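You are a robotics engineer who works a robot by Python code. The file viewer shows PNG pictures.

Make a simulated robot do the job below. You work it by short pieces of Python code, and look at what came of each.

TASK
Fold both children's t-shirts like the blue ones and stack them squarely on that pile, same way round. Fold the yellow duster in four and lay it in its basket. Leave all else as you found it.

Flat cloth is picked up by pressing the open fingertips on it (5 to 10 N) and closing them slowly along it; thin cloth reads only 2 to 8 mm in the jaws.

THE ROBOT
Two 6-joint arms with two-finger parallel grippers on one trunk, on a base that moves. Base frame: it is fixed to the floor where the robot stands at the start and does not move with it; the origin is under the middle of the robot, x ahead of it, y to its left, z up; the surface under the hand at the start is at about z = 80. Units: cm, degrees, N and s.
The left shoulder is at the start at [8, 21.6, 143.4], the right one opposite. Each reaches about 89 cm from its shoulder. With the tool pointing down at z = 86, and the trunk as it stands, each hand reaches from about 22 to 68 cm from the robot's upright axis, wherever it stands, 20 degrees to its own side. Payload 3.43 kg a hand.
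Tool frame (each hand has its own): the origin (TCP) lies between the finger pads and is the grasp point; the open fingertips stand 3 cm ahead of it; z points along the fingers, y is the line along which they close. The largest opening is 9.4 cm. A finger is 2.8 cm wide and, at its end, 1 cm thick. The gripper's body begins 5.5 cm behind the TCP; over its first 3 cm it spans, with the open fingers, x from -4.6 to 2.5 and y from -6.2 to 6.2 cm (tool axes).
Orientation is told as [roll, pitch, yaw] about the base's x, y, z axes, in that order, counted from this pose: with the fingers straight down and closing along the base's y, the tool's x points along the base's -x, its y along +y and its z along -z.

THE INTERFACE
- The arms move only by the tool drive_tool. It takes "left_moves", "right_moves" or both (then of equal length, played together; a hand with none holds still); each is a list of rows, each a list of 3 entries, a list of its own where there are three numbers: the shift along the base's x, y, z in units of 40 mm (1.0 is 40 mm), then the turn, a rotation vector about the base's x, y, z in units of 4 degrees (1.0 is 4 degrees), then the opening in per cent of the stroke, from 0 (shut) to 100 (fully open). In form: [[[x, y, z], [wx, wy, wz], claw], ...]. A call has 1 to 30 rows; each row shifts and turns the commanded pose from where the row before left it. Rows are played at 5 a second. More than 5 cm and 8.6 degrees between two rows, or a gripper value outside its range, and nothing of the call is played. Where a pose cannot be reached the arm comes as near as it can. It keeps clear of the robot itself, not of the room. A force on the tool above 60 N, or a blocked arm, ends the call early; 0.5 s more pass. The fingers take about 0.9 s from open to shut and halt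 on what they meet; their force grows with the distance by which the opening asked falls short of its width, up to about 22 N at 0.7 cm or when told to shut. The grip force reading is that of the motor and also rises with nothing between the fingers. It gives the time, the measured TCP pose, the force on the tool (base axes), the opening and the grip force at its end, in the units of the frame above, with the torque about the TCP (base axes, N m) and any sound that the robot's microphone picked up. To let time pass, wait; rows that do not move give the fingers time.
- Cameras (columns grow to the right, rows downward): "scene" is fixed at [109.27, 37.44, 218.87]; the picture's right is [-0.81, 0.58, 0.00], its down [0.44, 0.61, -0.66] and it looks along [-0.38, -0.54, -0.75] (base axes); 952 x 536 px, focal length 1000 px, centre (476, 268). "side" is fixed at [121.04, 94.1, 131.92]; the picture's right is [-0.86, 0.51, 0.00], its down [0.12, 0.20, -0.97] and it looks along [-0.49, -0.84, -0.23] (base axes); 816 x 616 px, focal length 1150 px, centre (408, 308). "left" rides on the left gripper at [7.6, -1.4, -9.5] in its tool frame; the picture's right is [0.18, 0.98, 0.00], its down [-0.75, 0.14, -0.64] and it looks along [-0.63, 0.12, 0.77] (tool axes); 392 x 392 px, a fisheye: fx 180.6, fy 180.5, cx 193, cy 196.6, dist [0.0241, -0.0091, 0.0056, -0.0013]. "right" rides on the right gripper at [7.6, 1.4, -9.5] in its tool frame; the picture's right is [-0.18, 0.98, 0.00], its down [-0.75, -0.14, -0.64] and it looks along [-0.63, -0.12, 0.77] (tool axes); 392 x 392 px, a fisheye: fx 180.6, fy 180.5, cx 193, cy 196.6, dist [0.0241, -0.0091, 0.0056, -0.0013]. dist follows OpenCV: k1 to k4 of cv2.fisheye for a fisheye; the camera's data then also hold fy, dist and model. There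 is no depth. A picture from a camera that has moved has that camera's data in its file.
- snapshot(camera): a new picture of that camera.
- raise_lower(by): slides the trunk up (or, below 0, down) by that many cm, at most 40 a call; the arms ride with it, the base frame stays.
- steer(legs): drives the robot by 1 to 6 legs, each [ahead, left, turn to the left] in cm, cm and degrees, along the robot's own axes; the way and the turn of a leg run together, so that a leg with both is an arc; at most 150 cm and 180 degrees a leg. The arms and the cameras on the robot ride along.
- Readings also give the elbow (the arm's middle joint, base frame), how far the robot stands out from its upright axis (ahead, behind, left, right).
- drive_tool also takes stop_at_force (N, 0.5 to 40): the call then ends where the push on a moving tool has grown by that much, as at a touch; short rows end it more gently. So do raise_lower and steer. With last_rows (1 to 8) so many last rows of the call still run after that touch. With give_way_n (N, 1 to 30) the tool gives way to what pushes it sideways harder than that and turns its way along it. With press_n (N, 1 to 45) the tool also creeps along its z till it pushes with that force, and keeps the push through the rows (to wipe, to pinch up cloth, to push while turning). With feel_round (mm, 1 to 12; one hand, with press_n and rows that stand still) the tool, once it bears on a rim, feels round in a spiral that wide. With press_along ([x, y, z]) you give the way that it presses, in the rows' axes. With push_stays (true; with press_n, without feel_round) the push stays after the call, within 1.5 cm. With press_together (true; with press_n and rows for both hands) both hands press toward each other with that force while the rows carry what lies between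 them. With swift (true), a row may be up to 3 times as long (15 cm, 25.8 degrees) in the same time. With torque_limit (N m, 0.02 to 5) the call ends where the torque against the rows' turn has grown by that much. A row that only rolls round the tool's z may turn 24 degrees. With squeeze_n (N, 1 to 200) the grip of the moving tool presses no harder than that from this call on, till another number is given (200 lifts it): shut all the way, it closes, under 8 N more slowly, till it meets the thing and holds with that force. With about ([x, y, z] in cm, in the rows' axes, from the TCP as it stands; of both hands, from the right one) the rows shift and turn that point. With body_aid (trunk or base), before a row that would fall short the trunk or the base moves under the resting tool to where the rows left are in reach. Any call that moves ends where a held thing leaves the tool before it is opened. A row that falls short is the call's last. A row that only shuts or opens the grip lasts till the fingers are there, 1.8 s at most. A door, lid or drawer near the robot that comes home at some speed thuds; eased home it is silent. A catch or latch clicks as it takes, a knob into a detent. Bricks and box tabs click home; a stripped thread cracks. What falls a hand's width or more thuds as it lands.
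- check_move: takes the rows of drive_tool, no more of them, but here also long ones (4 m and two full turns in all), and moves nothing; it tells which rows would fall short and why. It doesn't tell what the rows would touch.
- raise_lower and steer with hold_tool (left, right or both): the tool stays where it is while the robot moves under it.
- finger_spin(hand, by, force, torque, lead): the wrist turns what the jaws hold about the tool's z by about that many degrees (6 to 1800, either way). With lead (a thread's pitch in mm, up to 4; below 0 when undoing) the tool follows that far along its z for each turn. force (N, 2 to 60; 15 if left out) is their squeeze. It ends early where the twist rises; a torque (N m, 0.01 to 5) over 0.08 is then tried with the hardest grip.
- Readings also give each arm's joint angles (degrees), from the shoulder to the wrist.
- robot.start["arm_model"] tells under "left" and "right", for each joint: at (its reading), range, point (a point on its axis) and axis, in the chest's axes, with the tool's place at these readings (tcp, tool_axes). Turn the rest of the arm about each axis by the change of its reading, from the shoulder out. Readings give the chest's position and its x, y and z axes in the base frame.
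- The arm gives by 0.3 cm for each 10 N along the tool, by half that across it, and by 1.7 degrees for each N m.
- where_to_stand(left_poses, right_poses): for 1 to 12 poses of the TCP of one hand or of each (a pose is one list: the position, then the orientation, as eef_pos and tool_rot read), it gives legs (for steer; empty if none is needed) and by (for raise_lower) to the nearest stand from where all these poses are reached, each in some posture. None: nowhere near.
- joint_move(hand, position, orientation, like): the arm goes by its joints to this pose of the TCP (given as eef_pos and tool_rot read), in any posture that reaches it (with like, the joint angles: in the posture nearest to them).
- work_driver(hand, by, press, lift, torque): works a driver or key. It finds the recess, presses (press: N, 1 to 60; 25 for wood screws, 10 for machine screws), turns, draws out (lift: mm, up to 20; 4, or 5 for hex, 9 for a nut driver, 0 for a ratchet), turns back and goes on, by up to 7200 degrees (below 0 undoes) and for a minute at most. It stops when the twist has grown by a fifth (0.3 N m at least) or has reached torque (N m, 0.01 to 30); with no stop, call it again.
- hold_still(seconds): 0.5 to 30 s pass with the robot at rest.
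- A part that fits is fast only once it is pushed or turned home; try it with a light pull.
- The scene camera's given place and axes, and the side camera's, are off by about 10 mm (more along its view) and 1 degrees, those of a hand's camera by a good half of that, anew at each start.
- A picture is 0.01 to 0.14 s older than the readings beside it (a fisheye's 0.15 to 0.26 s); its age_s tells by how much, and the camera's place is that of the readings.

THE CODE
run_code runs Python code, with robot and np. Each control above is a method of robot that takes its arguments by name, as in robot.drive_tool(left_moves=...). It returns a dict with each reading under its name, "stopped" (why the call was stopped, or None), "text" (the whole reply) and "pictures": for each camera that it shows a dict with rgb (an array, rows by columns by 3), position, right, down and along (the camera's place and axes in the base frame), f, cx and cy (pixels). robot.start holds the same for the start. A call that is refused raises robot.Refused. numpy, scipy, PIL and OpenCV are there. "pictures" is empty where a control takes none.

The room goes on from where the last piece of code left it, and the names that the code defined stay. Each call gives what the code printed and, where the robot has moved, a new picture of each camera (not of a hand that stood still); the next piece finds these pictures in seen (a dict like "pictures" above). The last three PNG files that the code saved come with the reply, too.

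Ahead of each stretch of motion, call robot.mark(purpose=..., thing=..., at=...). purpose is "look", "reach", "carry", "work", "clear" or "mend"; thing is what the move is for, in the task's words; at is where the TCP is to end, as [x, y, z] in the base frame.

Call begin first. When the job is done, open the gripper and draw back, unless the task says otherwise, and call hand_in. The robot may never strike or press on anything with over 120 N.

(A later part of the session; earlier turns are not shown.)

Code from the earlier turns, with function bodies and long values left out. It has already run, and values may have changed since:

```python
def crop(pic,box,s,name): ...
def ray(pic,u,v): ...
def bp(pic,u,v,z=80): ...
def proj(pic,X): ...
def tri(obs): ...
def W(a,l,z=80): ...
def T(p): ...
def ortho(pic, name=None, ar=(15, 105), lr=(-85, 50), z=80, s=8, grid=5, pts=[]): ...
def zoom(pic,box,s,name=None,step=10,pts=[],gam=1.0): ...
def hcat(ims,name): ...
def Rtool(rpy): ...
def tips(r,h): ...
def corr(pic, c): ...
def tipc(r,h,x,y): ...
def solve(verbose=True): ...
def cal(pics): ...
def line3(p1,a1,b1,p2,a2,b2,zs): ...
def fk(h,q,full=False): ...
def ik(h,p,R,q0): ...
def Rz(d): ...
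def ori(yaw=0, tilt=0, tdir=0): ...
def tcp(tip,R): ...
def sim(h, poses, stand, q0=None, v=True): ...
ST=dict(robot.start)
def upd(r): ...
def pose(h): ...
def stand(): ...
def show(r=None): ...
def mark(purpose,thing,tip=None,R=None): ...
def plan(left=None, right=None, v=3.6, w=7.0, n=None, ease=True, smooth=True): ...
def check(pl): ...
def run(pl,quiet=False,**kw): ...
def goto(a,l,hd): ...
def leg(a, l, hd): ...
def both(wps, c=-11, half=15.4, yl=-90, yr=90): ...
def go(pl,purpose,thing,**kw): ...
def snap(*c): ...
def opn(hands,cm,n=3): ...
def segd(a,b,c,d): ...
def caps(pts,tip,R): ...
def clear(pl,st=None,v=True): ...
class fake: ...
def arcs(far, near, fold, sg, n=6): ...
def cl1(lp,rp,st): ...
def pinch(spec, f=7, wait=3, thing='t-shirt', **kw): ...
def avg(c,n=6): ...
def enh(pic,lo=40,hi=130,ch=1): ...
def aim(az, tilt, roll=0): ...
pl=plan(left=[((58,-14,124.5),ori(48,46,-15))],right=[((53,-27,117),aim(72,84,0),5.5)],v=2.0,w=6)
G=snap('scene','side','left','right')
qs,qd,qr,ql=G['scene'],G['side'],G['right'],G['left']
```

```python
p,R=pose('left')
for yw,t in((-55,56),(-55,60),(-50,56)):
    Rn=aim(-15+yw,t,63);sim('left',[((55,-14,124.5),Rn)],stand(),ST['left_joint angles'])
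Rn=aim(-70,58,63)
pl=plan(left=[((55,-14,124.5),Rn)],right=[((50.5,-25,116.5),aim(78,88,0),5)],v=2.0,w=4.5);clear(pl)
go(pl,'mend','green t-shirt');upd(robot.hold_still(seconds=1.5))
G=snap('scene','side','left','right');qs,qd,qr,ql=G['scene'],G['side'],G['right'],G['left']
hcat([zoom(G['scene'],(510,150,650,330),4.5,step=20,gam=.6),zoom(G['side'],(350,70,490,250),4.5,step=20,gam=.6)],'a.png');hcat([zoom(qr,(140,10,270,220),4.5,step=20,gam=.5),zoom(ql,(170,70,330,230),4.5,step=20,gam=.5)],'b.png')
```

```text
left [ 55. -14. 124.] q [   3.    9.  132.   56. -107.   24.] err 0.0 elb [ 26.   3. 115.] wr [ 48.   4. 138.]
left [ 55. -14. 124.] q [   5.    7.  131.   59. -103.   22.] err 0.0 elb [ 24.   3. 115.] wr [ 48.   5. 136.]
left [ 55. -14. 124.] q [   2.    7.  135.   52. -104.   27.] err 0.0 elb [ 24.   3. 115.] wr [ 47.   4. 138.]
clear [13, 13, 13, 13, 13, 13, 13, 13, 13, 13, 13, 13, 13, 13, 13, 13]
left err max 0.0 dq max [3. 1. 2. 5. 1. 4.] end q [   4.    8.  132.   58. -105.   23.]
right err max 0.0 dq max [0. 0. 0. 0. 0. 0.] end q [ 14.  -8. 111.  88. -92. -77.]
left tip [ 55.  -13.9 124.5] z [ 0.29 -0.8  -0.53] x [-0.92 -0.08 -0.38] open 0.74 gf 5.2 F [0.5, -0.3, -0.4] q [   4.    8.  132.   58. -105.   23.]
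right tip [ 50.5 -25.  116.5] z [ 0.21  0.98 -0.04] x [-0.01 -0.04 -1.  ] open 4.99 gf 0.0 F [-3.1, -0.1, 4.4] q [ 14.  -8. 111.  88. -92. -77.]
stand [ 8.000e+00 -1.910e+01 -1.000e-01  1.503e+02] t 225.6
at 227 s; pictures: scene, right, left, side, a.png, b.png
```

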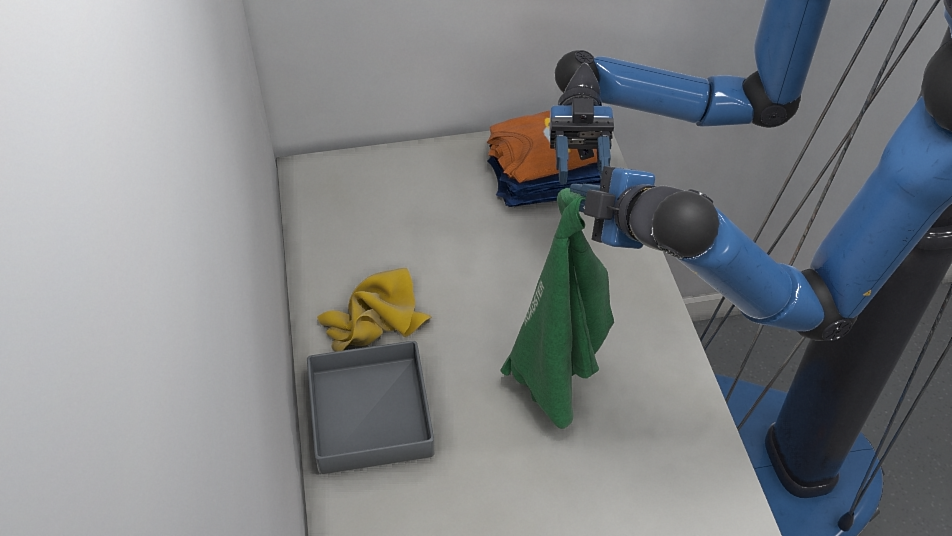

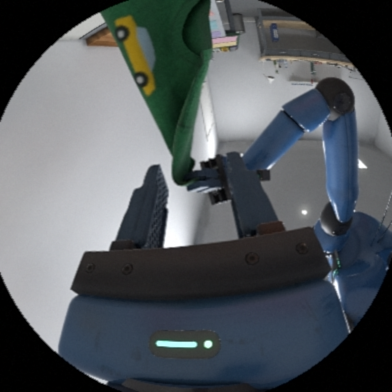

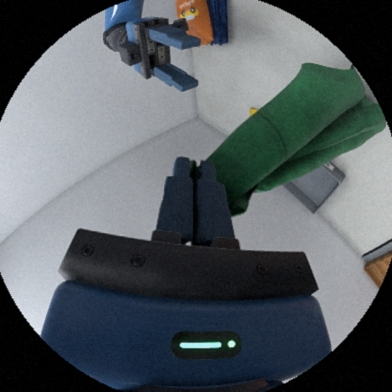

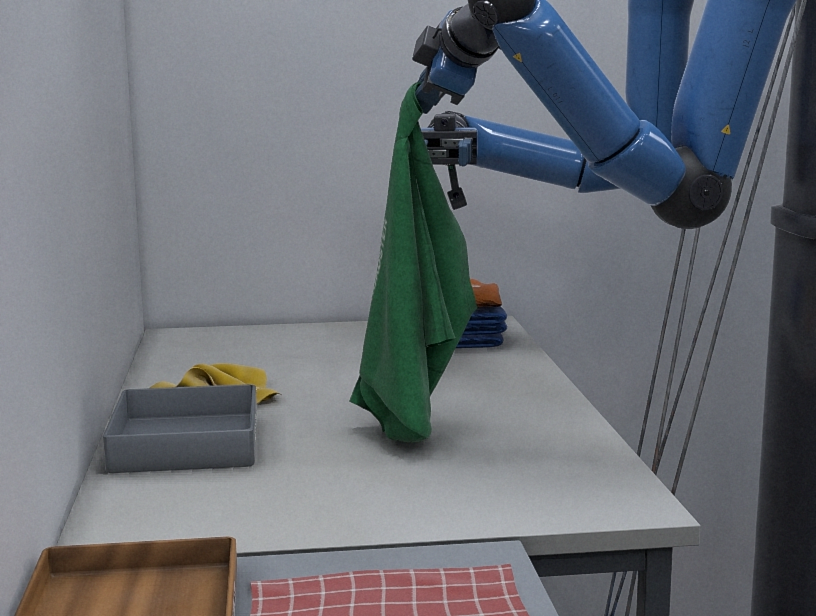

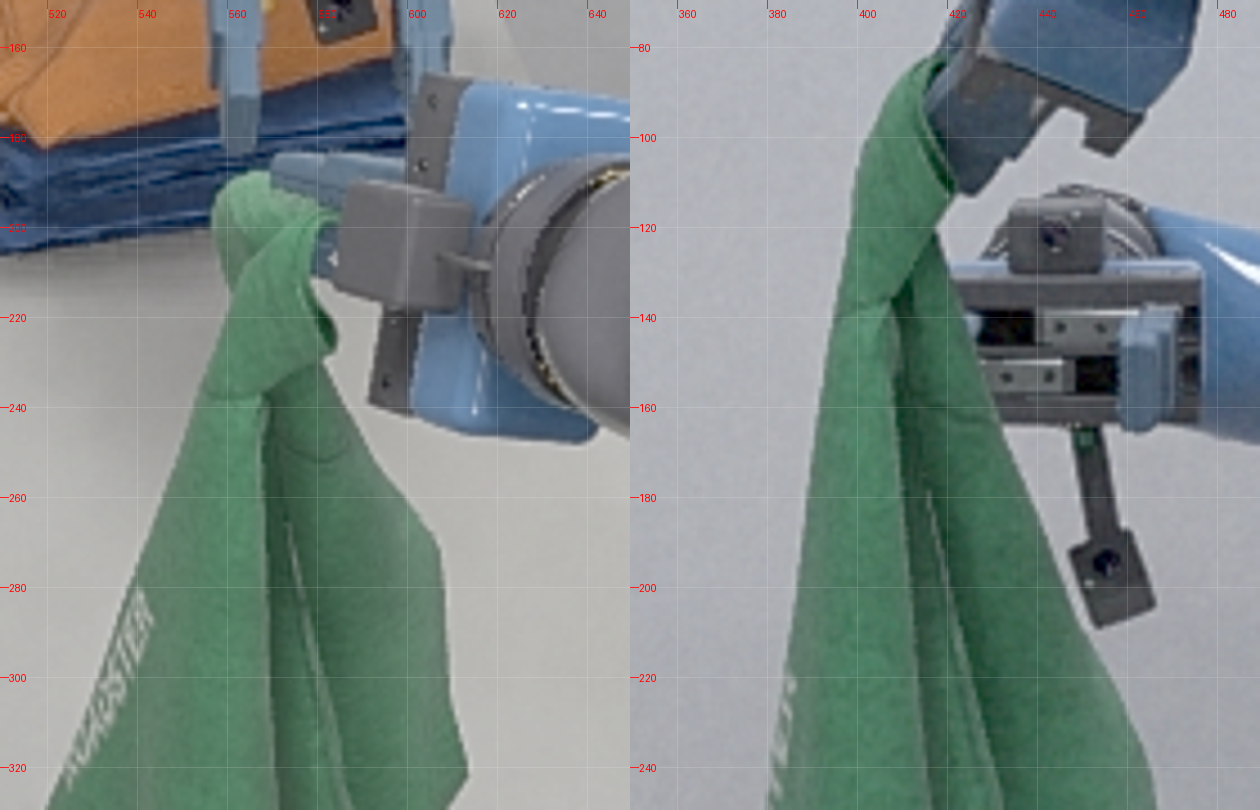

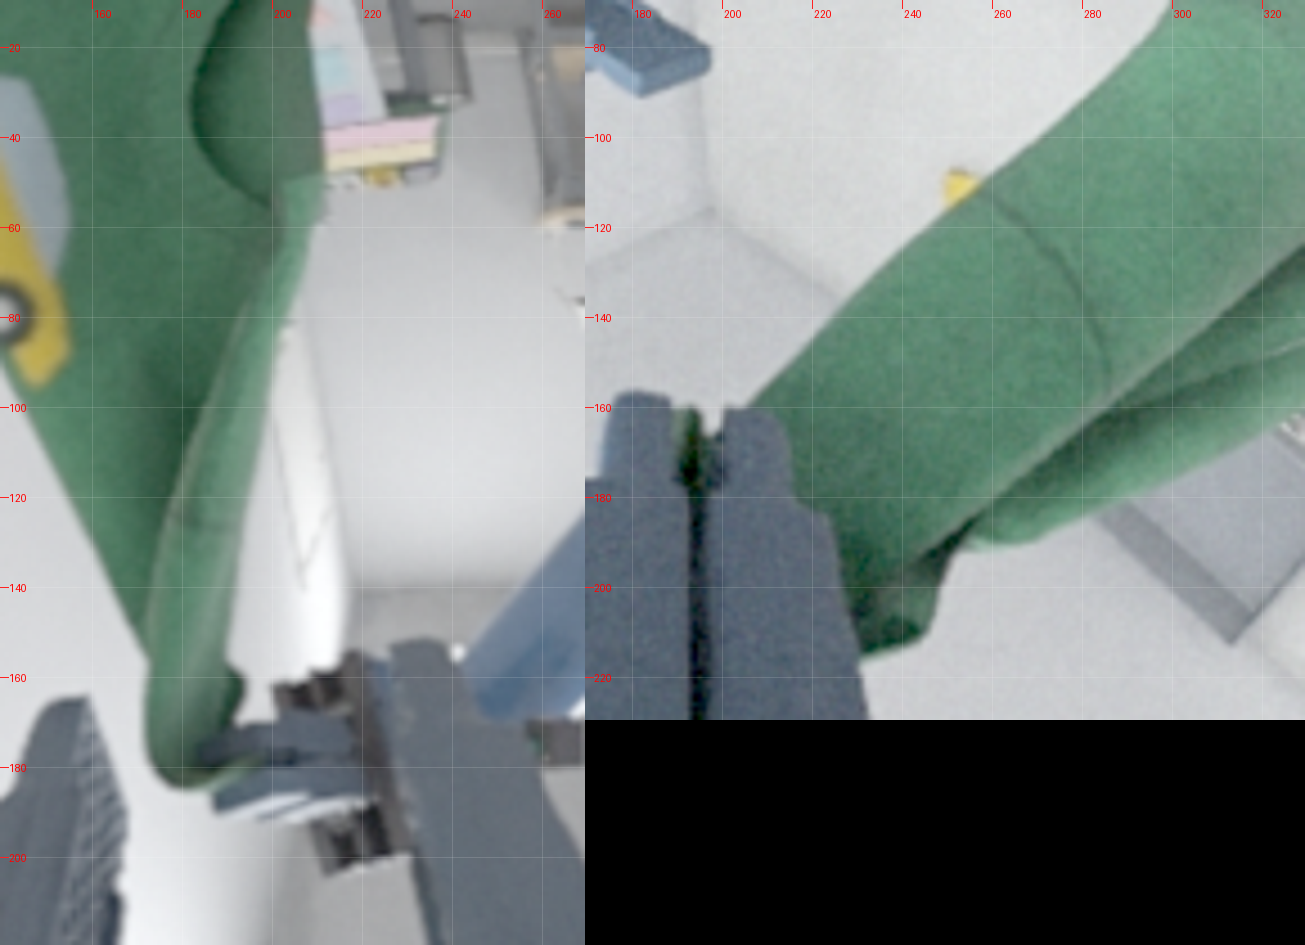

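```python
for n,ob in dict(edge=[(qr,178,123),(ql,258,112)],fold=[(qr,192,126),(ql,285,154)],up=[(qr,173.5,150),(ql,226,139)],col=[(qr,203,50),(ql,304,63)],chest=[(qs,555,238),(qd,396,139)]).items():
    X,e=tri(ob);print(n,T(X).round(1),e)
```

```text
edge [ 54.1 -16.  114.5] [array([ 0.4, -0.7]), array([-0.8,  0.5])]
fold [ 54.3 -10.3 117. ] [array([-0.9,  1.4]), array([ 2.4, -1.5])]
up [ 55.8 -16.1 118.5] [array([-0.6,  2.6]), array([ 3.3, -1.1])]
col [ 49.3 -15.9 106.5] [array([ 2.9, -1.2]), array([-1. ,  2.3])]
chest [ 58.4 -10.6 119.8] [array([ 0.9, -0.2]), array([-0.8,  0.3])]
at 227 s; pictures: none, as the robot has not moved
```

```python
Rg=aim(87,88,-20);print(Rg.round(2))
pl=plan(right=[((54.2,-20,116),Rg,4),((54.6,-13.3,116.1),Rg,4)],v=1.8);clear(pl);go(pl,'reach','green t-shirt')
G=snap('scene','side','left','right');hcat([zoom(G['right'],(120,60,270,240),4,step=20,gam=.5),zoom(G['left'],(170,50,330,230),4,step=20,gam=.5)],'b.png')
```

```text
[[-0.34 -0.94  0.05]
 [-0.01  0.06  1.  ]
 [-0.94  0.34 -0.03]]
clear [13, 12, 11, 10, 9, 8, 7, 6, 6, 5]
left err max 0.0 dq max [0. 0. 0. 0. 0. 0.] end q [   4.    8.  131.   58. -105.   23.]
right err max 0.0 dq max [3. 3. 3. 1. 3. 5.] end q [ -6.   3.  98.  86. -82. -58.]
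left tip [ 55.  -13.9 124.5] z [ 0.29 -0.8  -0.53] x [-0.92 -0.08 -0.38] open 0.74 gf 4.3 F [0.3, 0.0, -0.2] q [   4.    8.  132.   58. -105.   24.]
right tip [ 54.6 -13.2 116.1] z [ 0.05  1.   -0.03] x [-0.34 -0.01 -0.94] open 4.12 gf 0.1 F [-3.4, -0.3, 3.4] q [ -6.   3.  98.  87. -82. -59.]
stand [ 8.100e+00 -1.910e+01 -1.000e-01  1.503e+02] t 229.3
at 229 s; pictures: scene, right, side, b.png
```

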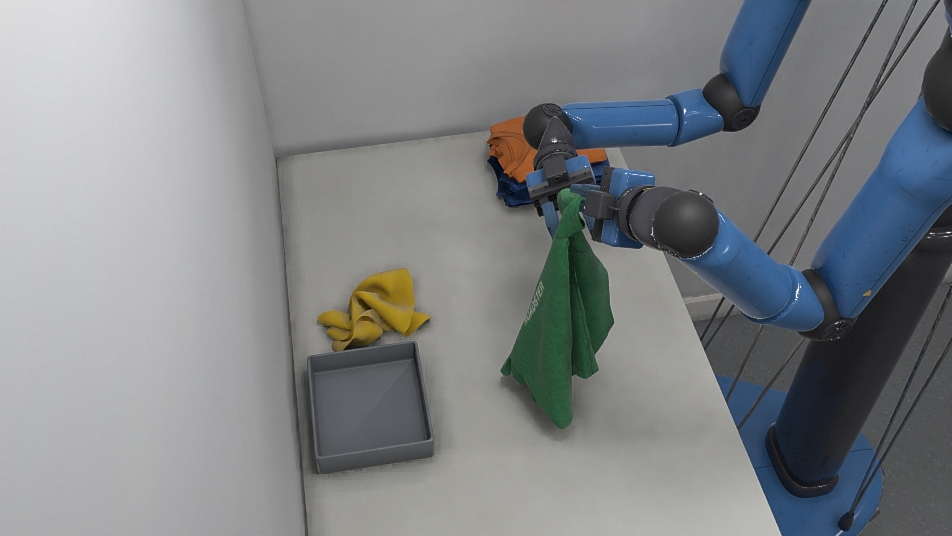

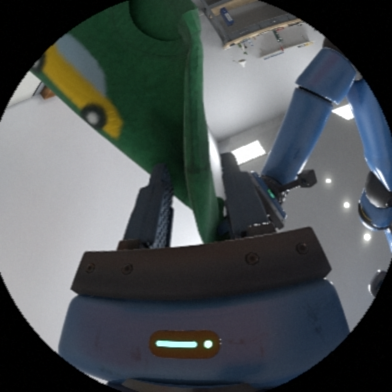

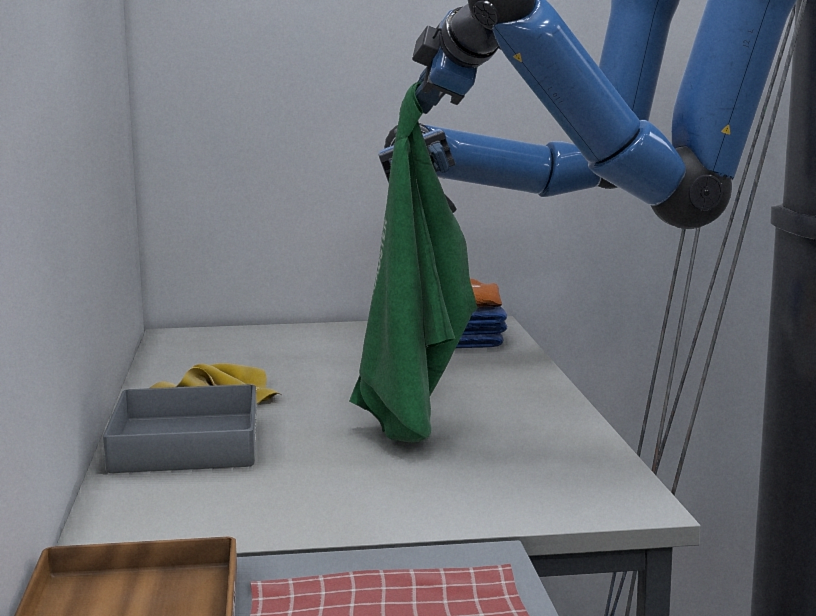

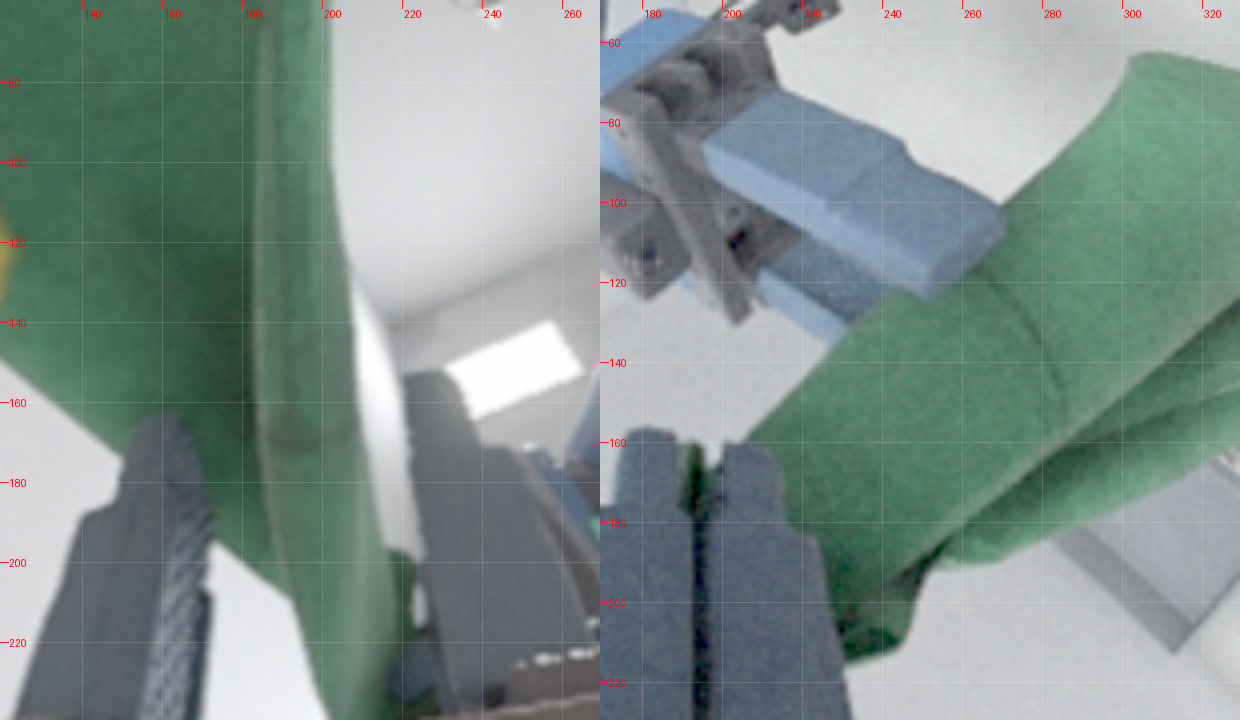

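```python
p,R=pose('right')
go(plan(right=[(p+[0,.2,0],None,2),(p+[0,.3,0],None,0),(p+[0,.3,0],None,0)],n=6,ease=False),'reach','green t-shirt')
assert ST['right_opening']>.08
mark('clear','green t-shirt',(50,4,108))
opn(['left'],4,3)
pl=plan(left=[((53,-7,127),aim(-70,60,55),5),((51,3,122),aim(-65,65,30),6),((50,6,112),aim(-60,68,10),6),((50,4,106),aim(-60,70,0),6)],
        right=[((54.6,-14,116.5),None),((57,-19,121),aim(65,76,-35)),((60,-23,128),aim(35,64,-62)),((61,-24,131),aim(10,58,-90))],v=2.6,w=6);clear(pl)
pl={'right':pl['right'],'left':pl['left']}
go(pl,'work','green t-shirt');upd(robot.hold_still(seconds=1.5))
G=snap('scene','side','left','right');qs,qd,qr,ql=G['scene'],G['side'],G['right'],G['left']
hcat([zoom(G['scene'],(440,90,620,400),3,step=20,gam=.6),zoom(G['side'],(290,20,490,430),2.4,step=20,gam=.6)],'a.png')
```

```text
left tip [ 55.  -13.9 124.5] z [ 0.29 -0.8  -0.53] x [-0.92 -0.08 -0.38] open 0.74 gf 4.2 F [0.3, 0.1, -0.1] q [   4.    8.  132.   58. -105.   24.]
right tip [ 54.6 -13.  116.1] z [ 0.05  1.   -0.03] x [-0.34 -0.01 -0.94] open 0.65 gf 14.4 F [-3.9, 0.1, 3.6] q [ -6.   3.  98.  87. -81. -59.]
stand [ 8.100e+00 -1.910e+01 -1.000e-01  1.503e+02] t 231.1
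clear [5, 6, 8, 10, 11, 13, 15, 17, 19, 21, 22, 24, 25, 27, 28, 30, 31, 32, 32, 32, 32, 31, 31, 30, 29, 29, 29]
left err max 0.1 dq max [5. 1. 2. 4. 3. 8.] end q [  42.   -8.  105.   71. -104.  -88.]
right err max 0.0 dq max [2. 2. 5. 6. 3. 9.] end q [-28.  14. 142. -15. -99.  97.]
left tip [ 50.1   3.9 106. ] z [ 0.46 -0.82 -0.34] x [-0.17  0.3  -0.94] open 5.83 gf 0.1 F [0.0, 1.7, 1.2] q [  42.   -7.  104.   71. -104.  -88.]
right tip [ 61.1 -23.9 131. ] z [ 0.84  0.15 -0.53] x [-0.17  0.99  0.01] open 0.65 gf 14.1 F [-0.9, -1.1, 2.4] q [-28.  14. 142. -15. -99.  98.]
stand [ 8.100e+00 -1.910e+01 -1.000e-01  1.503e+02] t 238.8
at 240 s; pictures: scene, right, left, side, a.png
```

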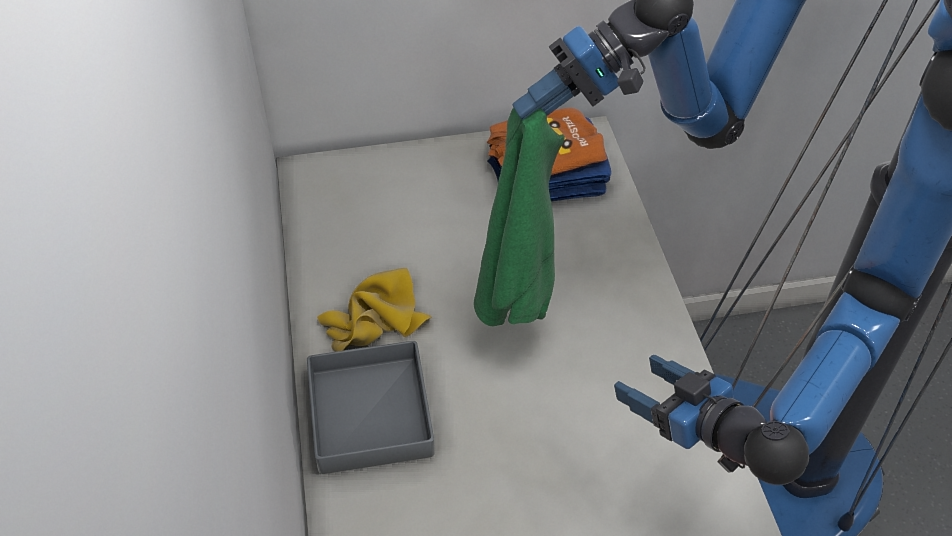

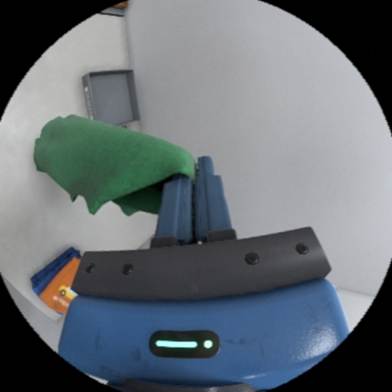

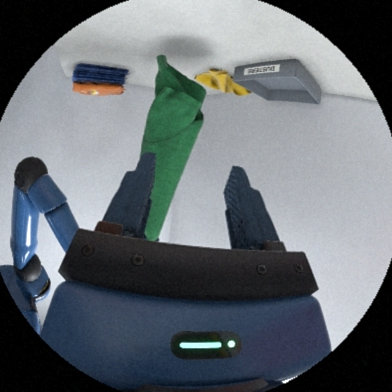

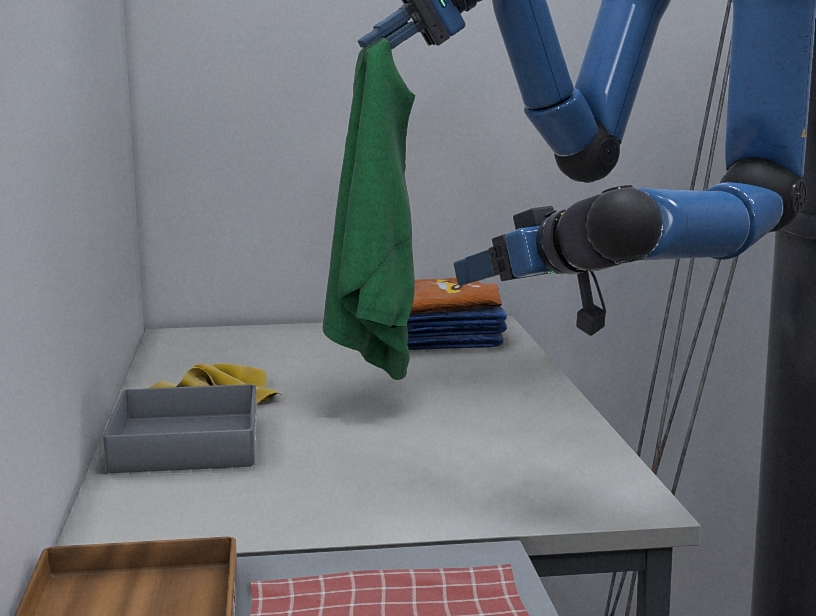

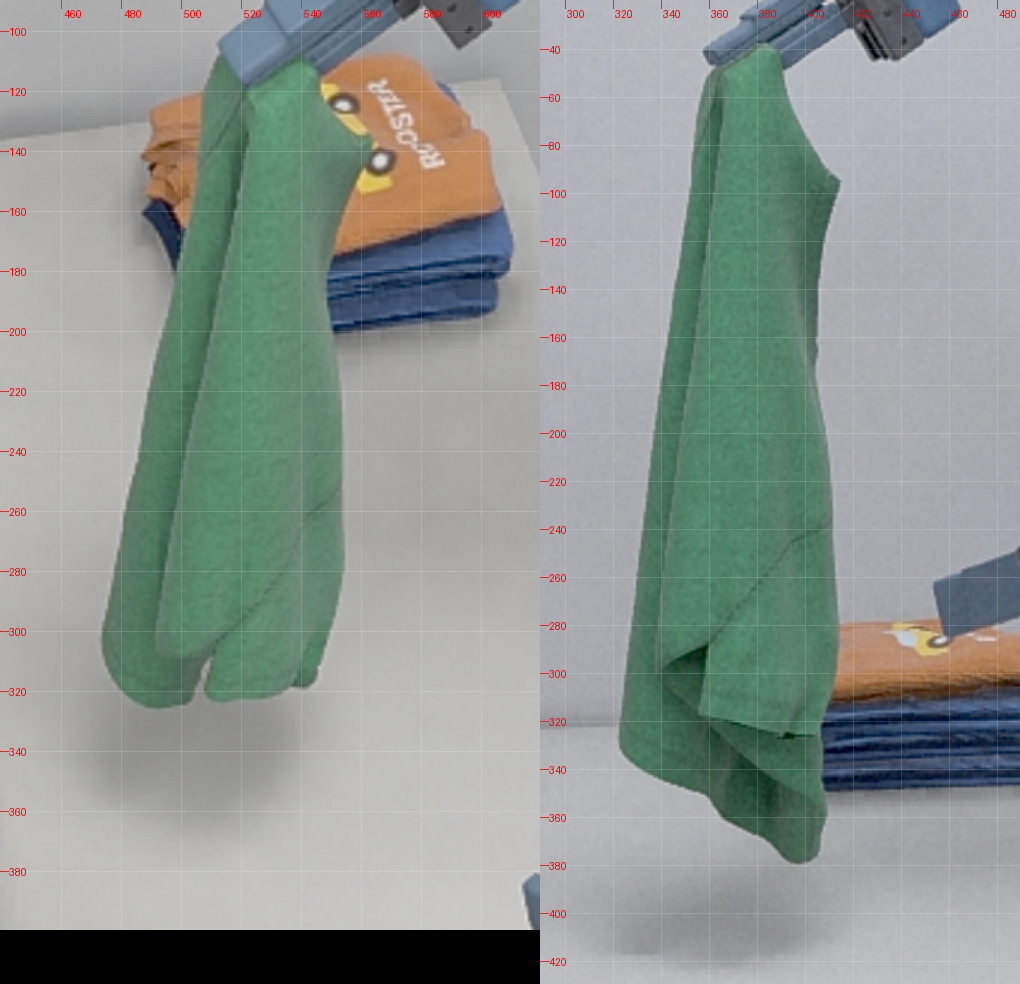

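```python
G={c:avg(c,4) for c in('scene','side','right','left')};qs,qd,qr,ql=G['scene'],G['side'],G['right'],G['left']
zoom(qr,(25,105,205,225),7,'a.png',step=10,gam=.55);hcat([zoom(ql,(130,45,220,200),6,step=10,gam=.55),zoom(qd,(330,130,425,350),5,step=10,gam=.55)],'b.png')
for n,ob in dict(col1=[(qs,563,137),(qd,413.5,96),(qr,93,214)],seamSil=[(qs,551,252),(qd,411,238)],seam2=[(qs,541,261),(qd,395,246)],cufflow=[(qs,508,320),(qd,356,317)],cuffmid=[(qs,536,320),(qd,402,325)],hem=[(qs,542,318),(qd,398,378)]).items():
    X,e=tri(ob);print(n,T(X).round(1),e,'r',proj(qr,X).round(),'l',proj(ql,X).round())
```

```text
col1 [ 54.2 -25.7 124.4] [array([-1.3, -1.9]), array([0. , 0.2]), array([-3.3, -1.6])] r [ 90. 212.] l [132. 213.]
seamSil [ 55.6 -20.8 105.5] [array([ 2. , -0.4]), array([-2.1,  0.5])] r [ 42. 149.] l [151. 141.]
seam2 [ 57.6 -20.  104.6] [array([ 0.1, -0. ]), array([0. , 0.1])] r [ 50. 140.] l [162. 138.]
cufflow [ 63.3 -16.5  95.7] [array([-0.1,  0. ]), array([0.3, 0. ])] r [ 60. 118.] l [201. 102.]
cuffmid [ 57.8 -16.9  94.2] [array([ 4.8, -0.9]), array([-5.6,  1. ])] r [ 37. 128.] l [178.  88.]
hem [ 56.2 -24.2  84.7] [array([-4. ,  0.9]), array([ 4.9, -0.9])] r [ 35. 160.] l [164.  54.]
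at 240 s; pictures: a.png, b.png
```

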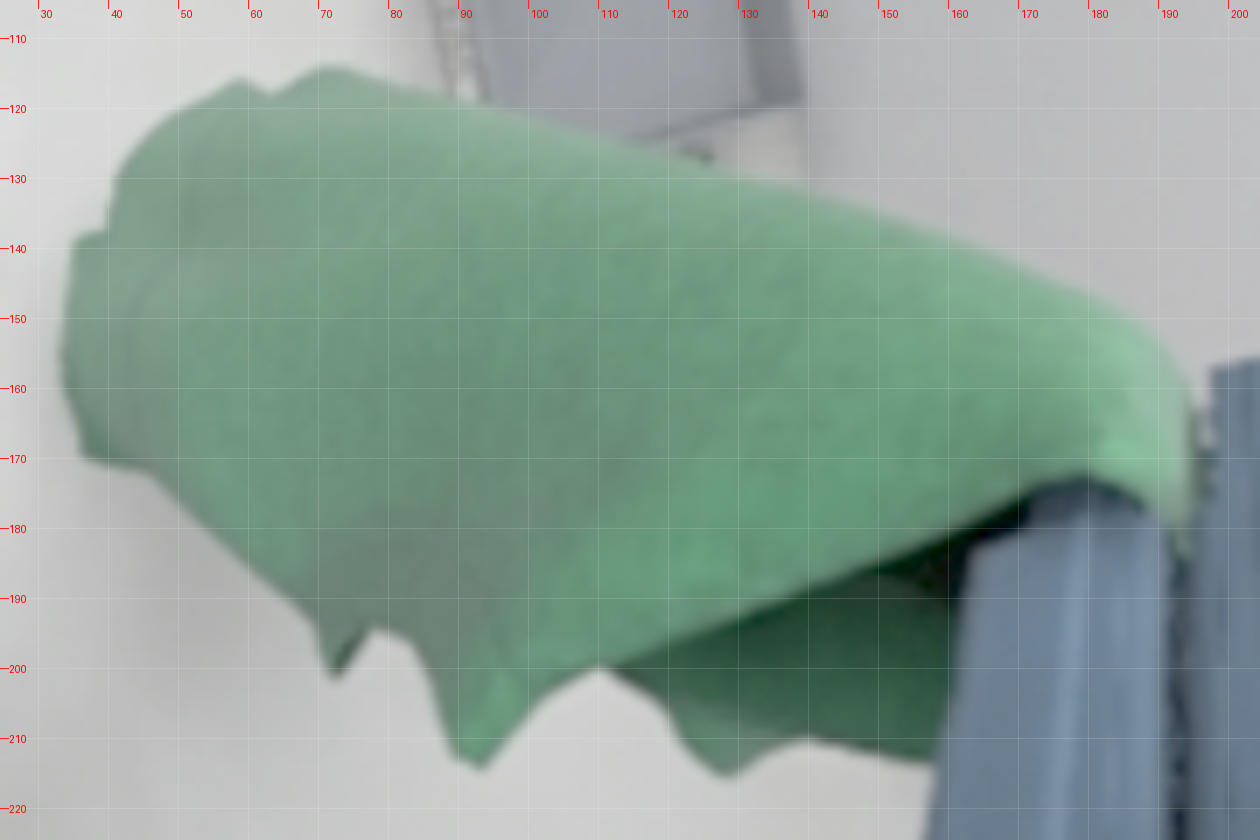

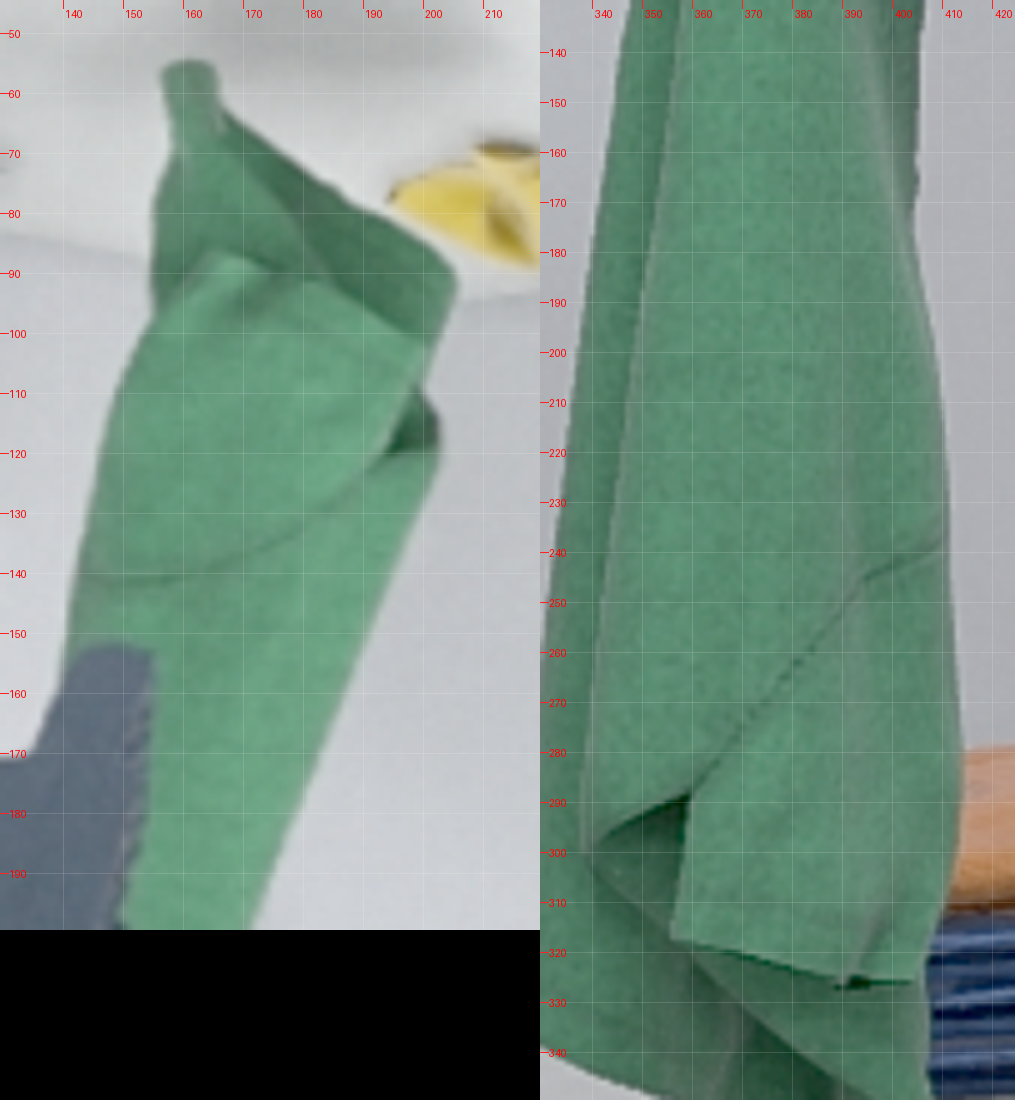

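```python
S=snap('scene','side','left','right')
import inspect
print(pose('right'),pose('left'),stand())
from PIL import Image
im=hcat([Image.fromarray(S['left']['rgb']).resize((784,784)),Image.fromarray(S['right']['rgb']).resize((784,784))]) if False else None
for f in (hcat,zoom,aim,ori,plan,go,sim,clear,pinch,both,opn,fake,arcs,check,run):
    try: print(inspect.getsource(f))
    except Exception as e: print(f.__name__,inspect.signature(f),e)
Image.fromarray(S['scene']['rgb']).save('a.png');Image.fromarray(S['side']['rgb']).save('b.png')
Image.fromarray(np.hstack([S['left']['rgb'],S['right']['rgb']])).resize((1568,784),Image.LANCZOS).save('c.png')
```

```text
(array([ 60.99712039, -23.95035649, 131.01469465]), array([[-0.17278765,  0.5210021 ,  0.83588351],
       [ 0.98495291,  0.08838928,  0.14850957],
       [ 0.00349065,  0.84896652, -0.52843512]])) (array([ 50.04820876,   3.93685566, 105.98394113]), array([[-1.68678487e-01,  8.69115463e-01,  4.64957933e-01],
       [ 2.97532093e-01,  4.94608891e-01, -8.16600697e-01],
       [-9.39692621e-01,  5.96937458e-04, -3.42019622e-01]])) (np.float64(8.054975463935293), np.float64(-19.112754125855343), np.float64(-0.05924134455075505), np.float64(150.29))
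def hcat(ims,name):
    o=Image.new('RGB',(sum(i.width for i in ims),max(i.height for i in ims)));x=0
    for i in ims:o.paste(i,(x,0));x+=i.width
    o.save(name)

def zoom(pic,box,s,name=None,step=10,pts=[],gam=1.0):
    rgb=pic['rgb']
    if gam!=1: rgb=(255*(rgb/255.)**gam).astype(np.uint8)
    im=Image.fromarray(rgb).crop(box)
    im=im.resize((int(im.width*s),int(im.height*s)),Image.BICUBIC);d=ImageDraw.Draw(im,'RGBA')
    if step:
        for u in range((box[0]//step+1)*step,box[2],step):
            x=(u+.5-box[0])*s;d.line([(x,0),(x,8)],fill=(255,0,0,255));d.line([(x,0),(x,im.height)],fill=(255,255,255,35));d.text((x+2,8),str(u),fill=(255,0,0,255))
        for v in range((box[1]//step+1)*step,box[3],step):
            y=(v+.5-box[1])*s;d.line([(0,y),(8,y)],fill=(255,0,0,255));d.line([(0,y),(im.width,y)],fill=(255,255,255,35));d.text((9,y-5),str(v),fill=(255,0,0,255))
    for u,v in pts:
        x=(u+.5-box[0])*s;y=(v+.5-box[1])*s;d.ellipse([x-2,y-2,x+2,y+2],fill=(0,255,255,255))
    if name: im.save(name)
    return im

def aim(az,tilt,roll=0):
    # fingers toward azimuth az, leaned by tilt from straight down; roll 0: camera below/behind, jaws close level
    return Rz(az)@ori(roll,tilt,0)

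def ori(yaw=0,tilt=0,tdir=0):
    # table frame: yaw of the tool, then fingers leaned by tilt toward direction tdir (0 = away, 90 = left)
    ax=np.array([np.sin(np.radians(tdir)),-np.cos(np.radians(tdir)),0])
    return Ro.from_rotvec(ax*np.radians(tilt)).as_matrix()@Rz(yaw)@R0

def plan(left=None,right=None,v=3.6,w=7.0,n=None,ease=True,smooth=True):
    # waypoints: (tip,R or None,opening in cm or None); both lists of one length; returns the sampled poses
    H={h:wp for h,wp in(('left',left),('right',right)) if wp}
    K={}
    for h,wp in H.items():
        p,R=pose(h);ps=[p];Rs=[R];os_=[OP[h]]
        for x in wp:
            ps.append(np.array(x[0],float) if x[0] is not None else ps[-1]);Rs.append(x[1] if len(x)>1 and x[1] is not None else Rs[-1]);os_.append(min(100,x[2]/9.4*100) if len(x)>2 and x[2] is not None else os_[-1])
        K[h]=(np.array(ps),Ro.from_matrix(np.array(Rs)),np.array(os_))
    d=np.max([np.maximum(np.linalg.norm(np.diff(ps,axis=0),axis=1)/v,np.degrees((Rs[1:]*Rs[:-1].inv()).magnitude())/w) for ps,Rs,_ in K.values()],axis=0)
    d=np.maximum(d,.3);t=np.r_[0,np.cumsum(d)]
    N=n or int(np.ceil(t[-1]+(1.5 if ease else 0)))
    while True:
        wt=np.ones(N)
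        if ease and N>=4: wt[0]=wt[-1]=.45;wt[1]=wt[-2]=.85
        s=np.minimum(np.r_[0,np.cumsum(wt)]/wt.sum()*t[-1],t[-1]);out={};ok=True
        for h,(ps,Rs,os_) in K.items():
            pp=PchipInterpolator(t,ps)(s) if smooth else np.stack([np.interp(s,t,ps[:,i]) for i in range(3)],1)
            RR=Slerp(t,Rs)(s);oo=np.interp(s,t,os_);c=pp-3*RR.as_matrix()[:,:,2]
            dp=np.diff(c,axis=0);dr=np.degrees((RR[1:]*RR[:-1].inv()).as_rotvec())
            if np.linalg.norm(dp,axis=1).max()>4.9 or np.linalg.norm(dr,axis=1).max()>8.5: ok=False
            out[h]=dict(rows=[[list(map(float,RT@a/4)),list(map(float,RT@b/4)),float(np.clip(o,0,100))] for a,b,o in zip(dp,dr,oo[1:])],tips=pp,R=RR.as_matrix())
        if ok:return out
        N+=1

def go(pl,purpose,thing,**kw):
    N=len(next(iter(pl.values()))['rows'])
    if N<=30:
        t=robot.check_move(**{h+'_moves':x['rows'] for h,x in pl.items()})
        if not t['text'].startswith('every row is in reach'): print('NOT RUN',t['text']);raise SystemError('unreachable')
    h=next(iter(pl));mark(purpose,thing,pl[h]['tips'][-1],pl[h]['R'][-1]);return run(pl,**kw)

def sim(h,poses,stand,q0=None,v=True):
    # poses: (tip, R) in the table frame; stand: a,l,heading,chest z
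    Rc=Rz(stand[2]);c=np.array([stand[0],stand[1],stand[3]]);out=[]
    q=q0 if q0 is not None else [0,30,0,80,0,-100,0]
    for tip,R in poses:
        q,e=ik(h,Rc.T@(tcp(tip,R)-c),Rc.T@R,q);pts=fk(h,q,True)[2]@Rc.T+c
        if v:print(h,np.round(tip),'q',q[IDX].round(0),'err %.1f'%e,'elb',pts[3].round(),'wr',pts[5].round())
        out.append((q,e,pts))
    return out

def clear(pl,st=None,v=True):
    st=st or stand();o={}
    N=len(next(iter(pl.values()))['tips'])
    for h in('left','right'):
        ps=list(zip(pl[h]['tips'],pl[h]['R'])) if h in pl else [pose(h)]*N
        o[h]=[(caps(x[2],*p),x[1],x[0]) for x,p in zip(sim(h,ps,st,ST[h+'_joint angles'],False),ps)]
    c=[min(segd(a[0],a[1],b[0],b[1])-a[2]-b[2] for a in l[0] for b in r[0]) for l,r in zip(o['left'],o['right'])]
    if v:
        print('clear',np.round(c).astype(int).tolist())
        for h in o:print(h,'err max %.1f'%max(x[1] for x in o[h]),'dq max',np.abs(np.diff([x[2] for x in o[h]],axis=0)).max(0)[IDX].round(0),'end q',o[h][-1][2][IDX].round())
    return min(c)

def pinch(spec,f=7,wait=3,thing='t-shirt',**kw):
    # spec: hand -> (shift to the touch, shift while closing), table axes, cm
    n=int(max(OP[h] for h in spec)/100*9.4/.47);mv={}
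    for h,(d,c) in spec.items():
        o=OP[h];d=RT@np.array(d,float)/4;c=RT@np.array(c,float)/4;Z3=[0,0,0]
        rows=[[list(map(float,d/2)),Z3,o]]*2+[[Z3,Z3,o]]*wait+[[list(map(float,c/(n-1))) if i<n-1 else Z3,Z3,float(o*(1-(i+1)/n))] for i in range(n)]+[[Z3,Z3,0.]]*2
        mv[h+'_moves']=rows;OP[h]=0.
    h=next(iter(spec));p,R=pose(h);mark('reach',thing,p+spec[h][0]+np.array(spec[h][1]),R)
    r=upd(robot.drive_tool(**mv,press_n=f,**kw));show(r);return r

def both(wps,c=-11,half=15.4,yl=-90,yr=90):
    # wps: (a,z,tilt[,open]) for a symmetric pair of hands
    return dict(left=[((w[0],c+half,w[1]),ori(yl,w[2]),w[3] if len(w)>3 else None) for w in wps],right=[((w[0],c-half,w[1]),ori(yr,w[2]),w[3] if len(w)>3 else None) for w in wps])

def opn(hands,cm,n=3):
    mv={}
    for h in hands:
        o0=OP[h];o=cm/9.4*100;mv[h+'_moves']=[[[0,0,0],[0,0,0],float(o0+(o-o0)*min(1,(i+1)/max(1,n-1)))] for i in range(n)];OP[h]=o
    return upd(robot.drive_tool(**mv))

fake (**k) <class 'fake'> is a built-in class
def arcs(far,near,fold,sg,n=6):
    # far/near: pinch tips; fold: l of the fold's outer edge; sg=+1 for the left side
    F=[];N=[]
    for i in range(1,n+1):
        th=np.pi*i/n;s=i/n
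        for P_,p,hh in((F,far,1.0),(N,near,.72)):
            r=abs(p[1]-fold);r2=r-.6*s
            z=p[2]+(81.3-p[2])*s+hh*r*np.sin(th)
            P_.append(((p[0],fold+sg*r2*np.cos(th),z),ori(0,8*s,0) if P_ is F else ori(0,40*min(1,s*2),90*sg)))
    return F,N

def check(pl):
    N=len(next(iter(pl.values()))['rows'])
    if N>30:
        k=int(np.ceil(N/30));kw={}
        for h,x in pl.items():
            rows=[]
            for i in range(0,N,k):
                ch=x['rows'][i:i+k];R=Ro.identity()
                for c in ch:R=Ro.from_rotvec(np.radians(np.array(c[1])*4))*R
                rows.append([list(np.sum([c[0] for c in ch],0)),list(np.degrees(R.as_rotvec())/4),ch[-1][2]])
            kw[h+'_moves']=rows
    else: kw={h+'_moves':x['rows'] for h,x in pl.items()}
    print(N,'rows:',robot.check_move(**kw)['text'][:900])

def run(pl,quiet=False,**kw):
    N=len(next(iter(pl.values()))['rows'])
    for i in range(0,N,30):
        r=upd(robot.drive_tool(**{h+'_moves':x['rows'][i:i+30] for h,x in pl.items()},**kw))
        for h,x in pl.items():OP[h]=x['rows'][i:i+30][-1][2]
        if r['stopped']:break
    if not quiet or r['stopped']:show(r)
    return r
at 240 s; pictures: a.png, b.png, c.png
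```

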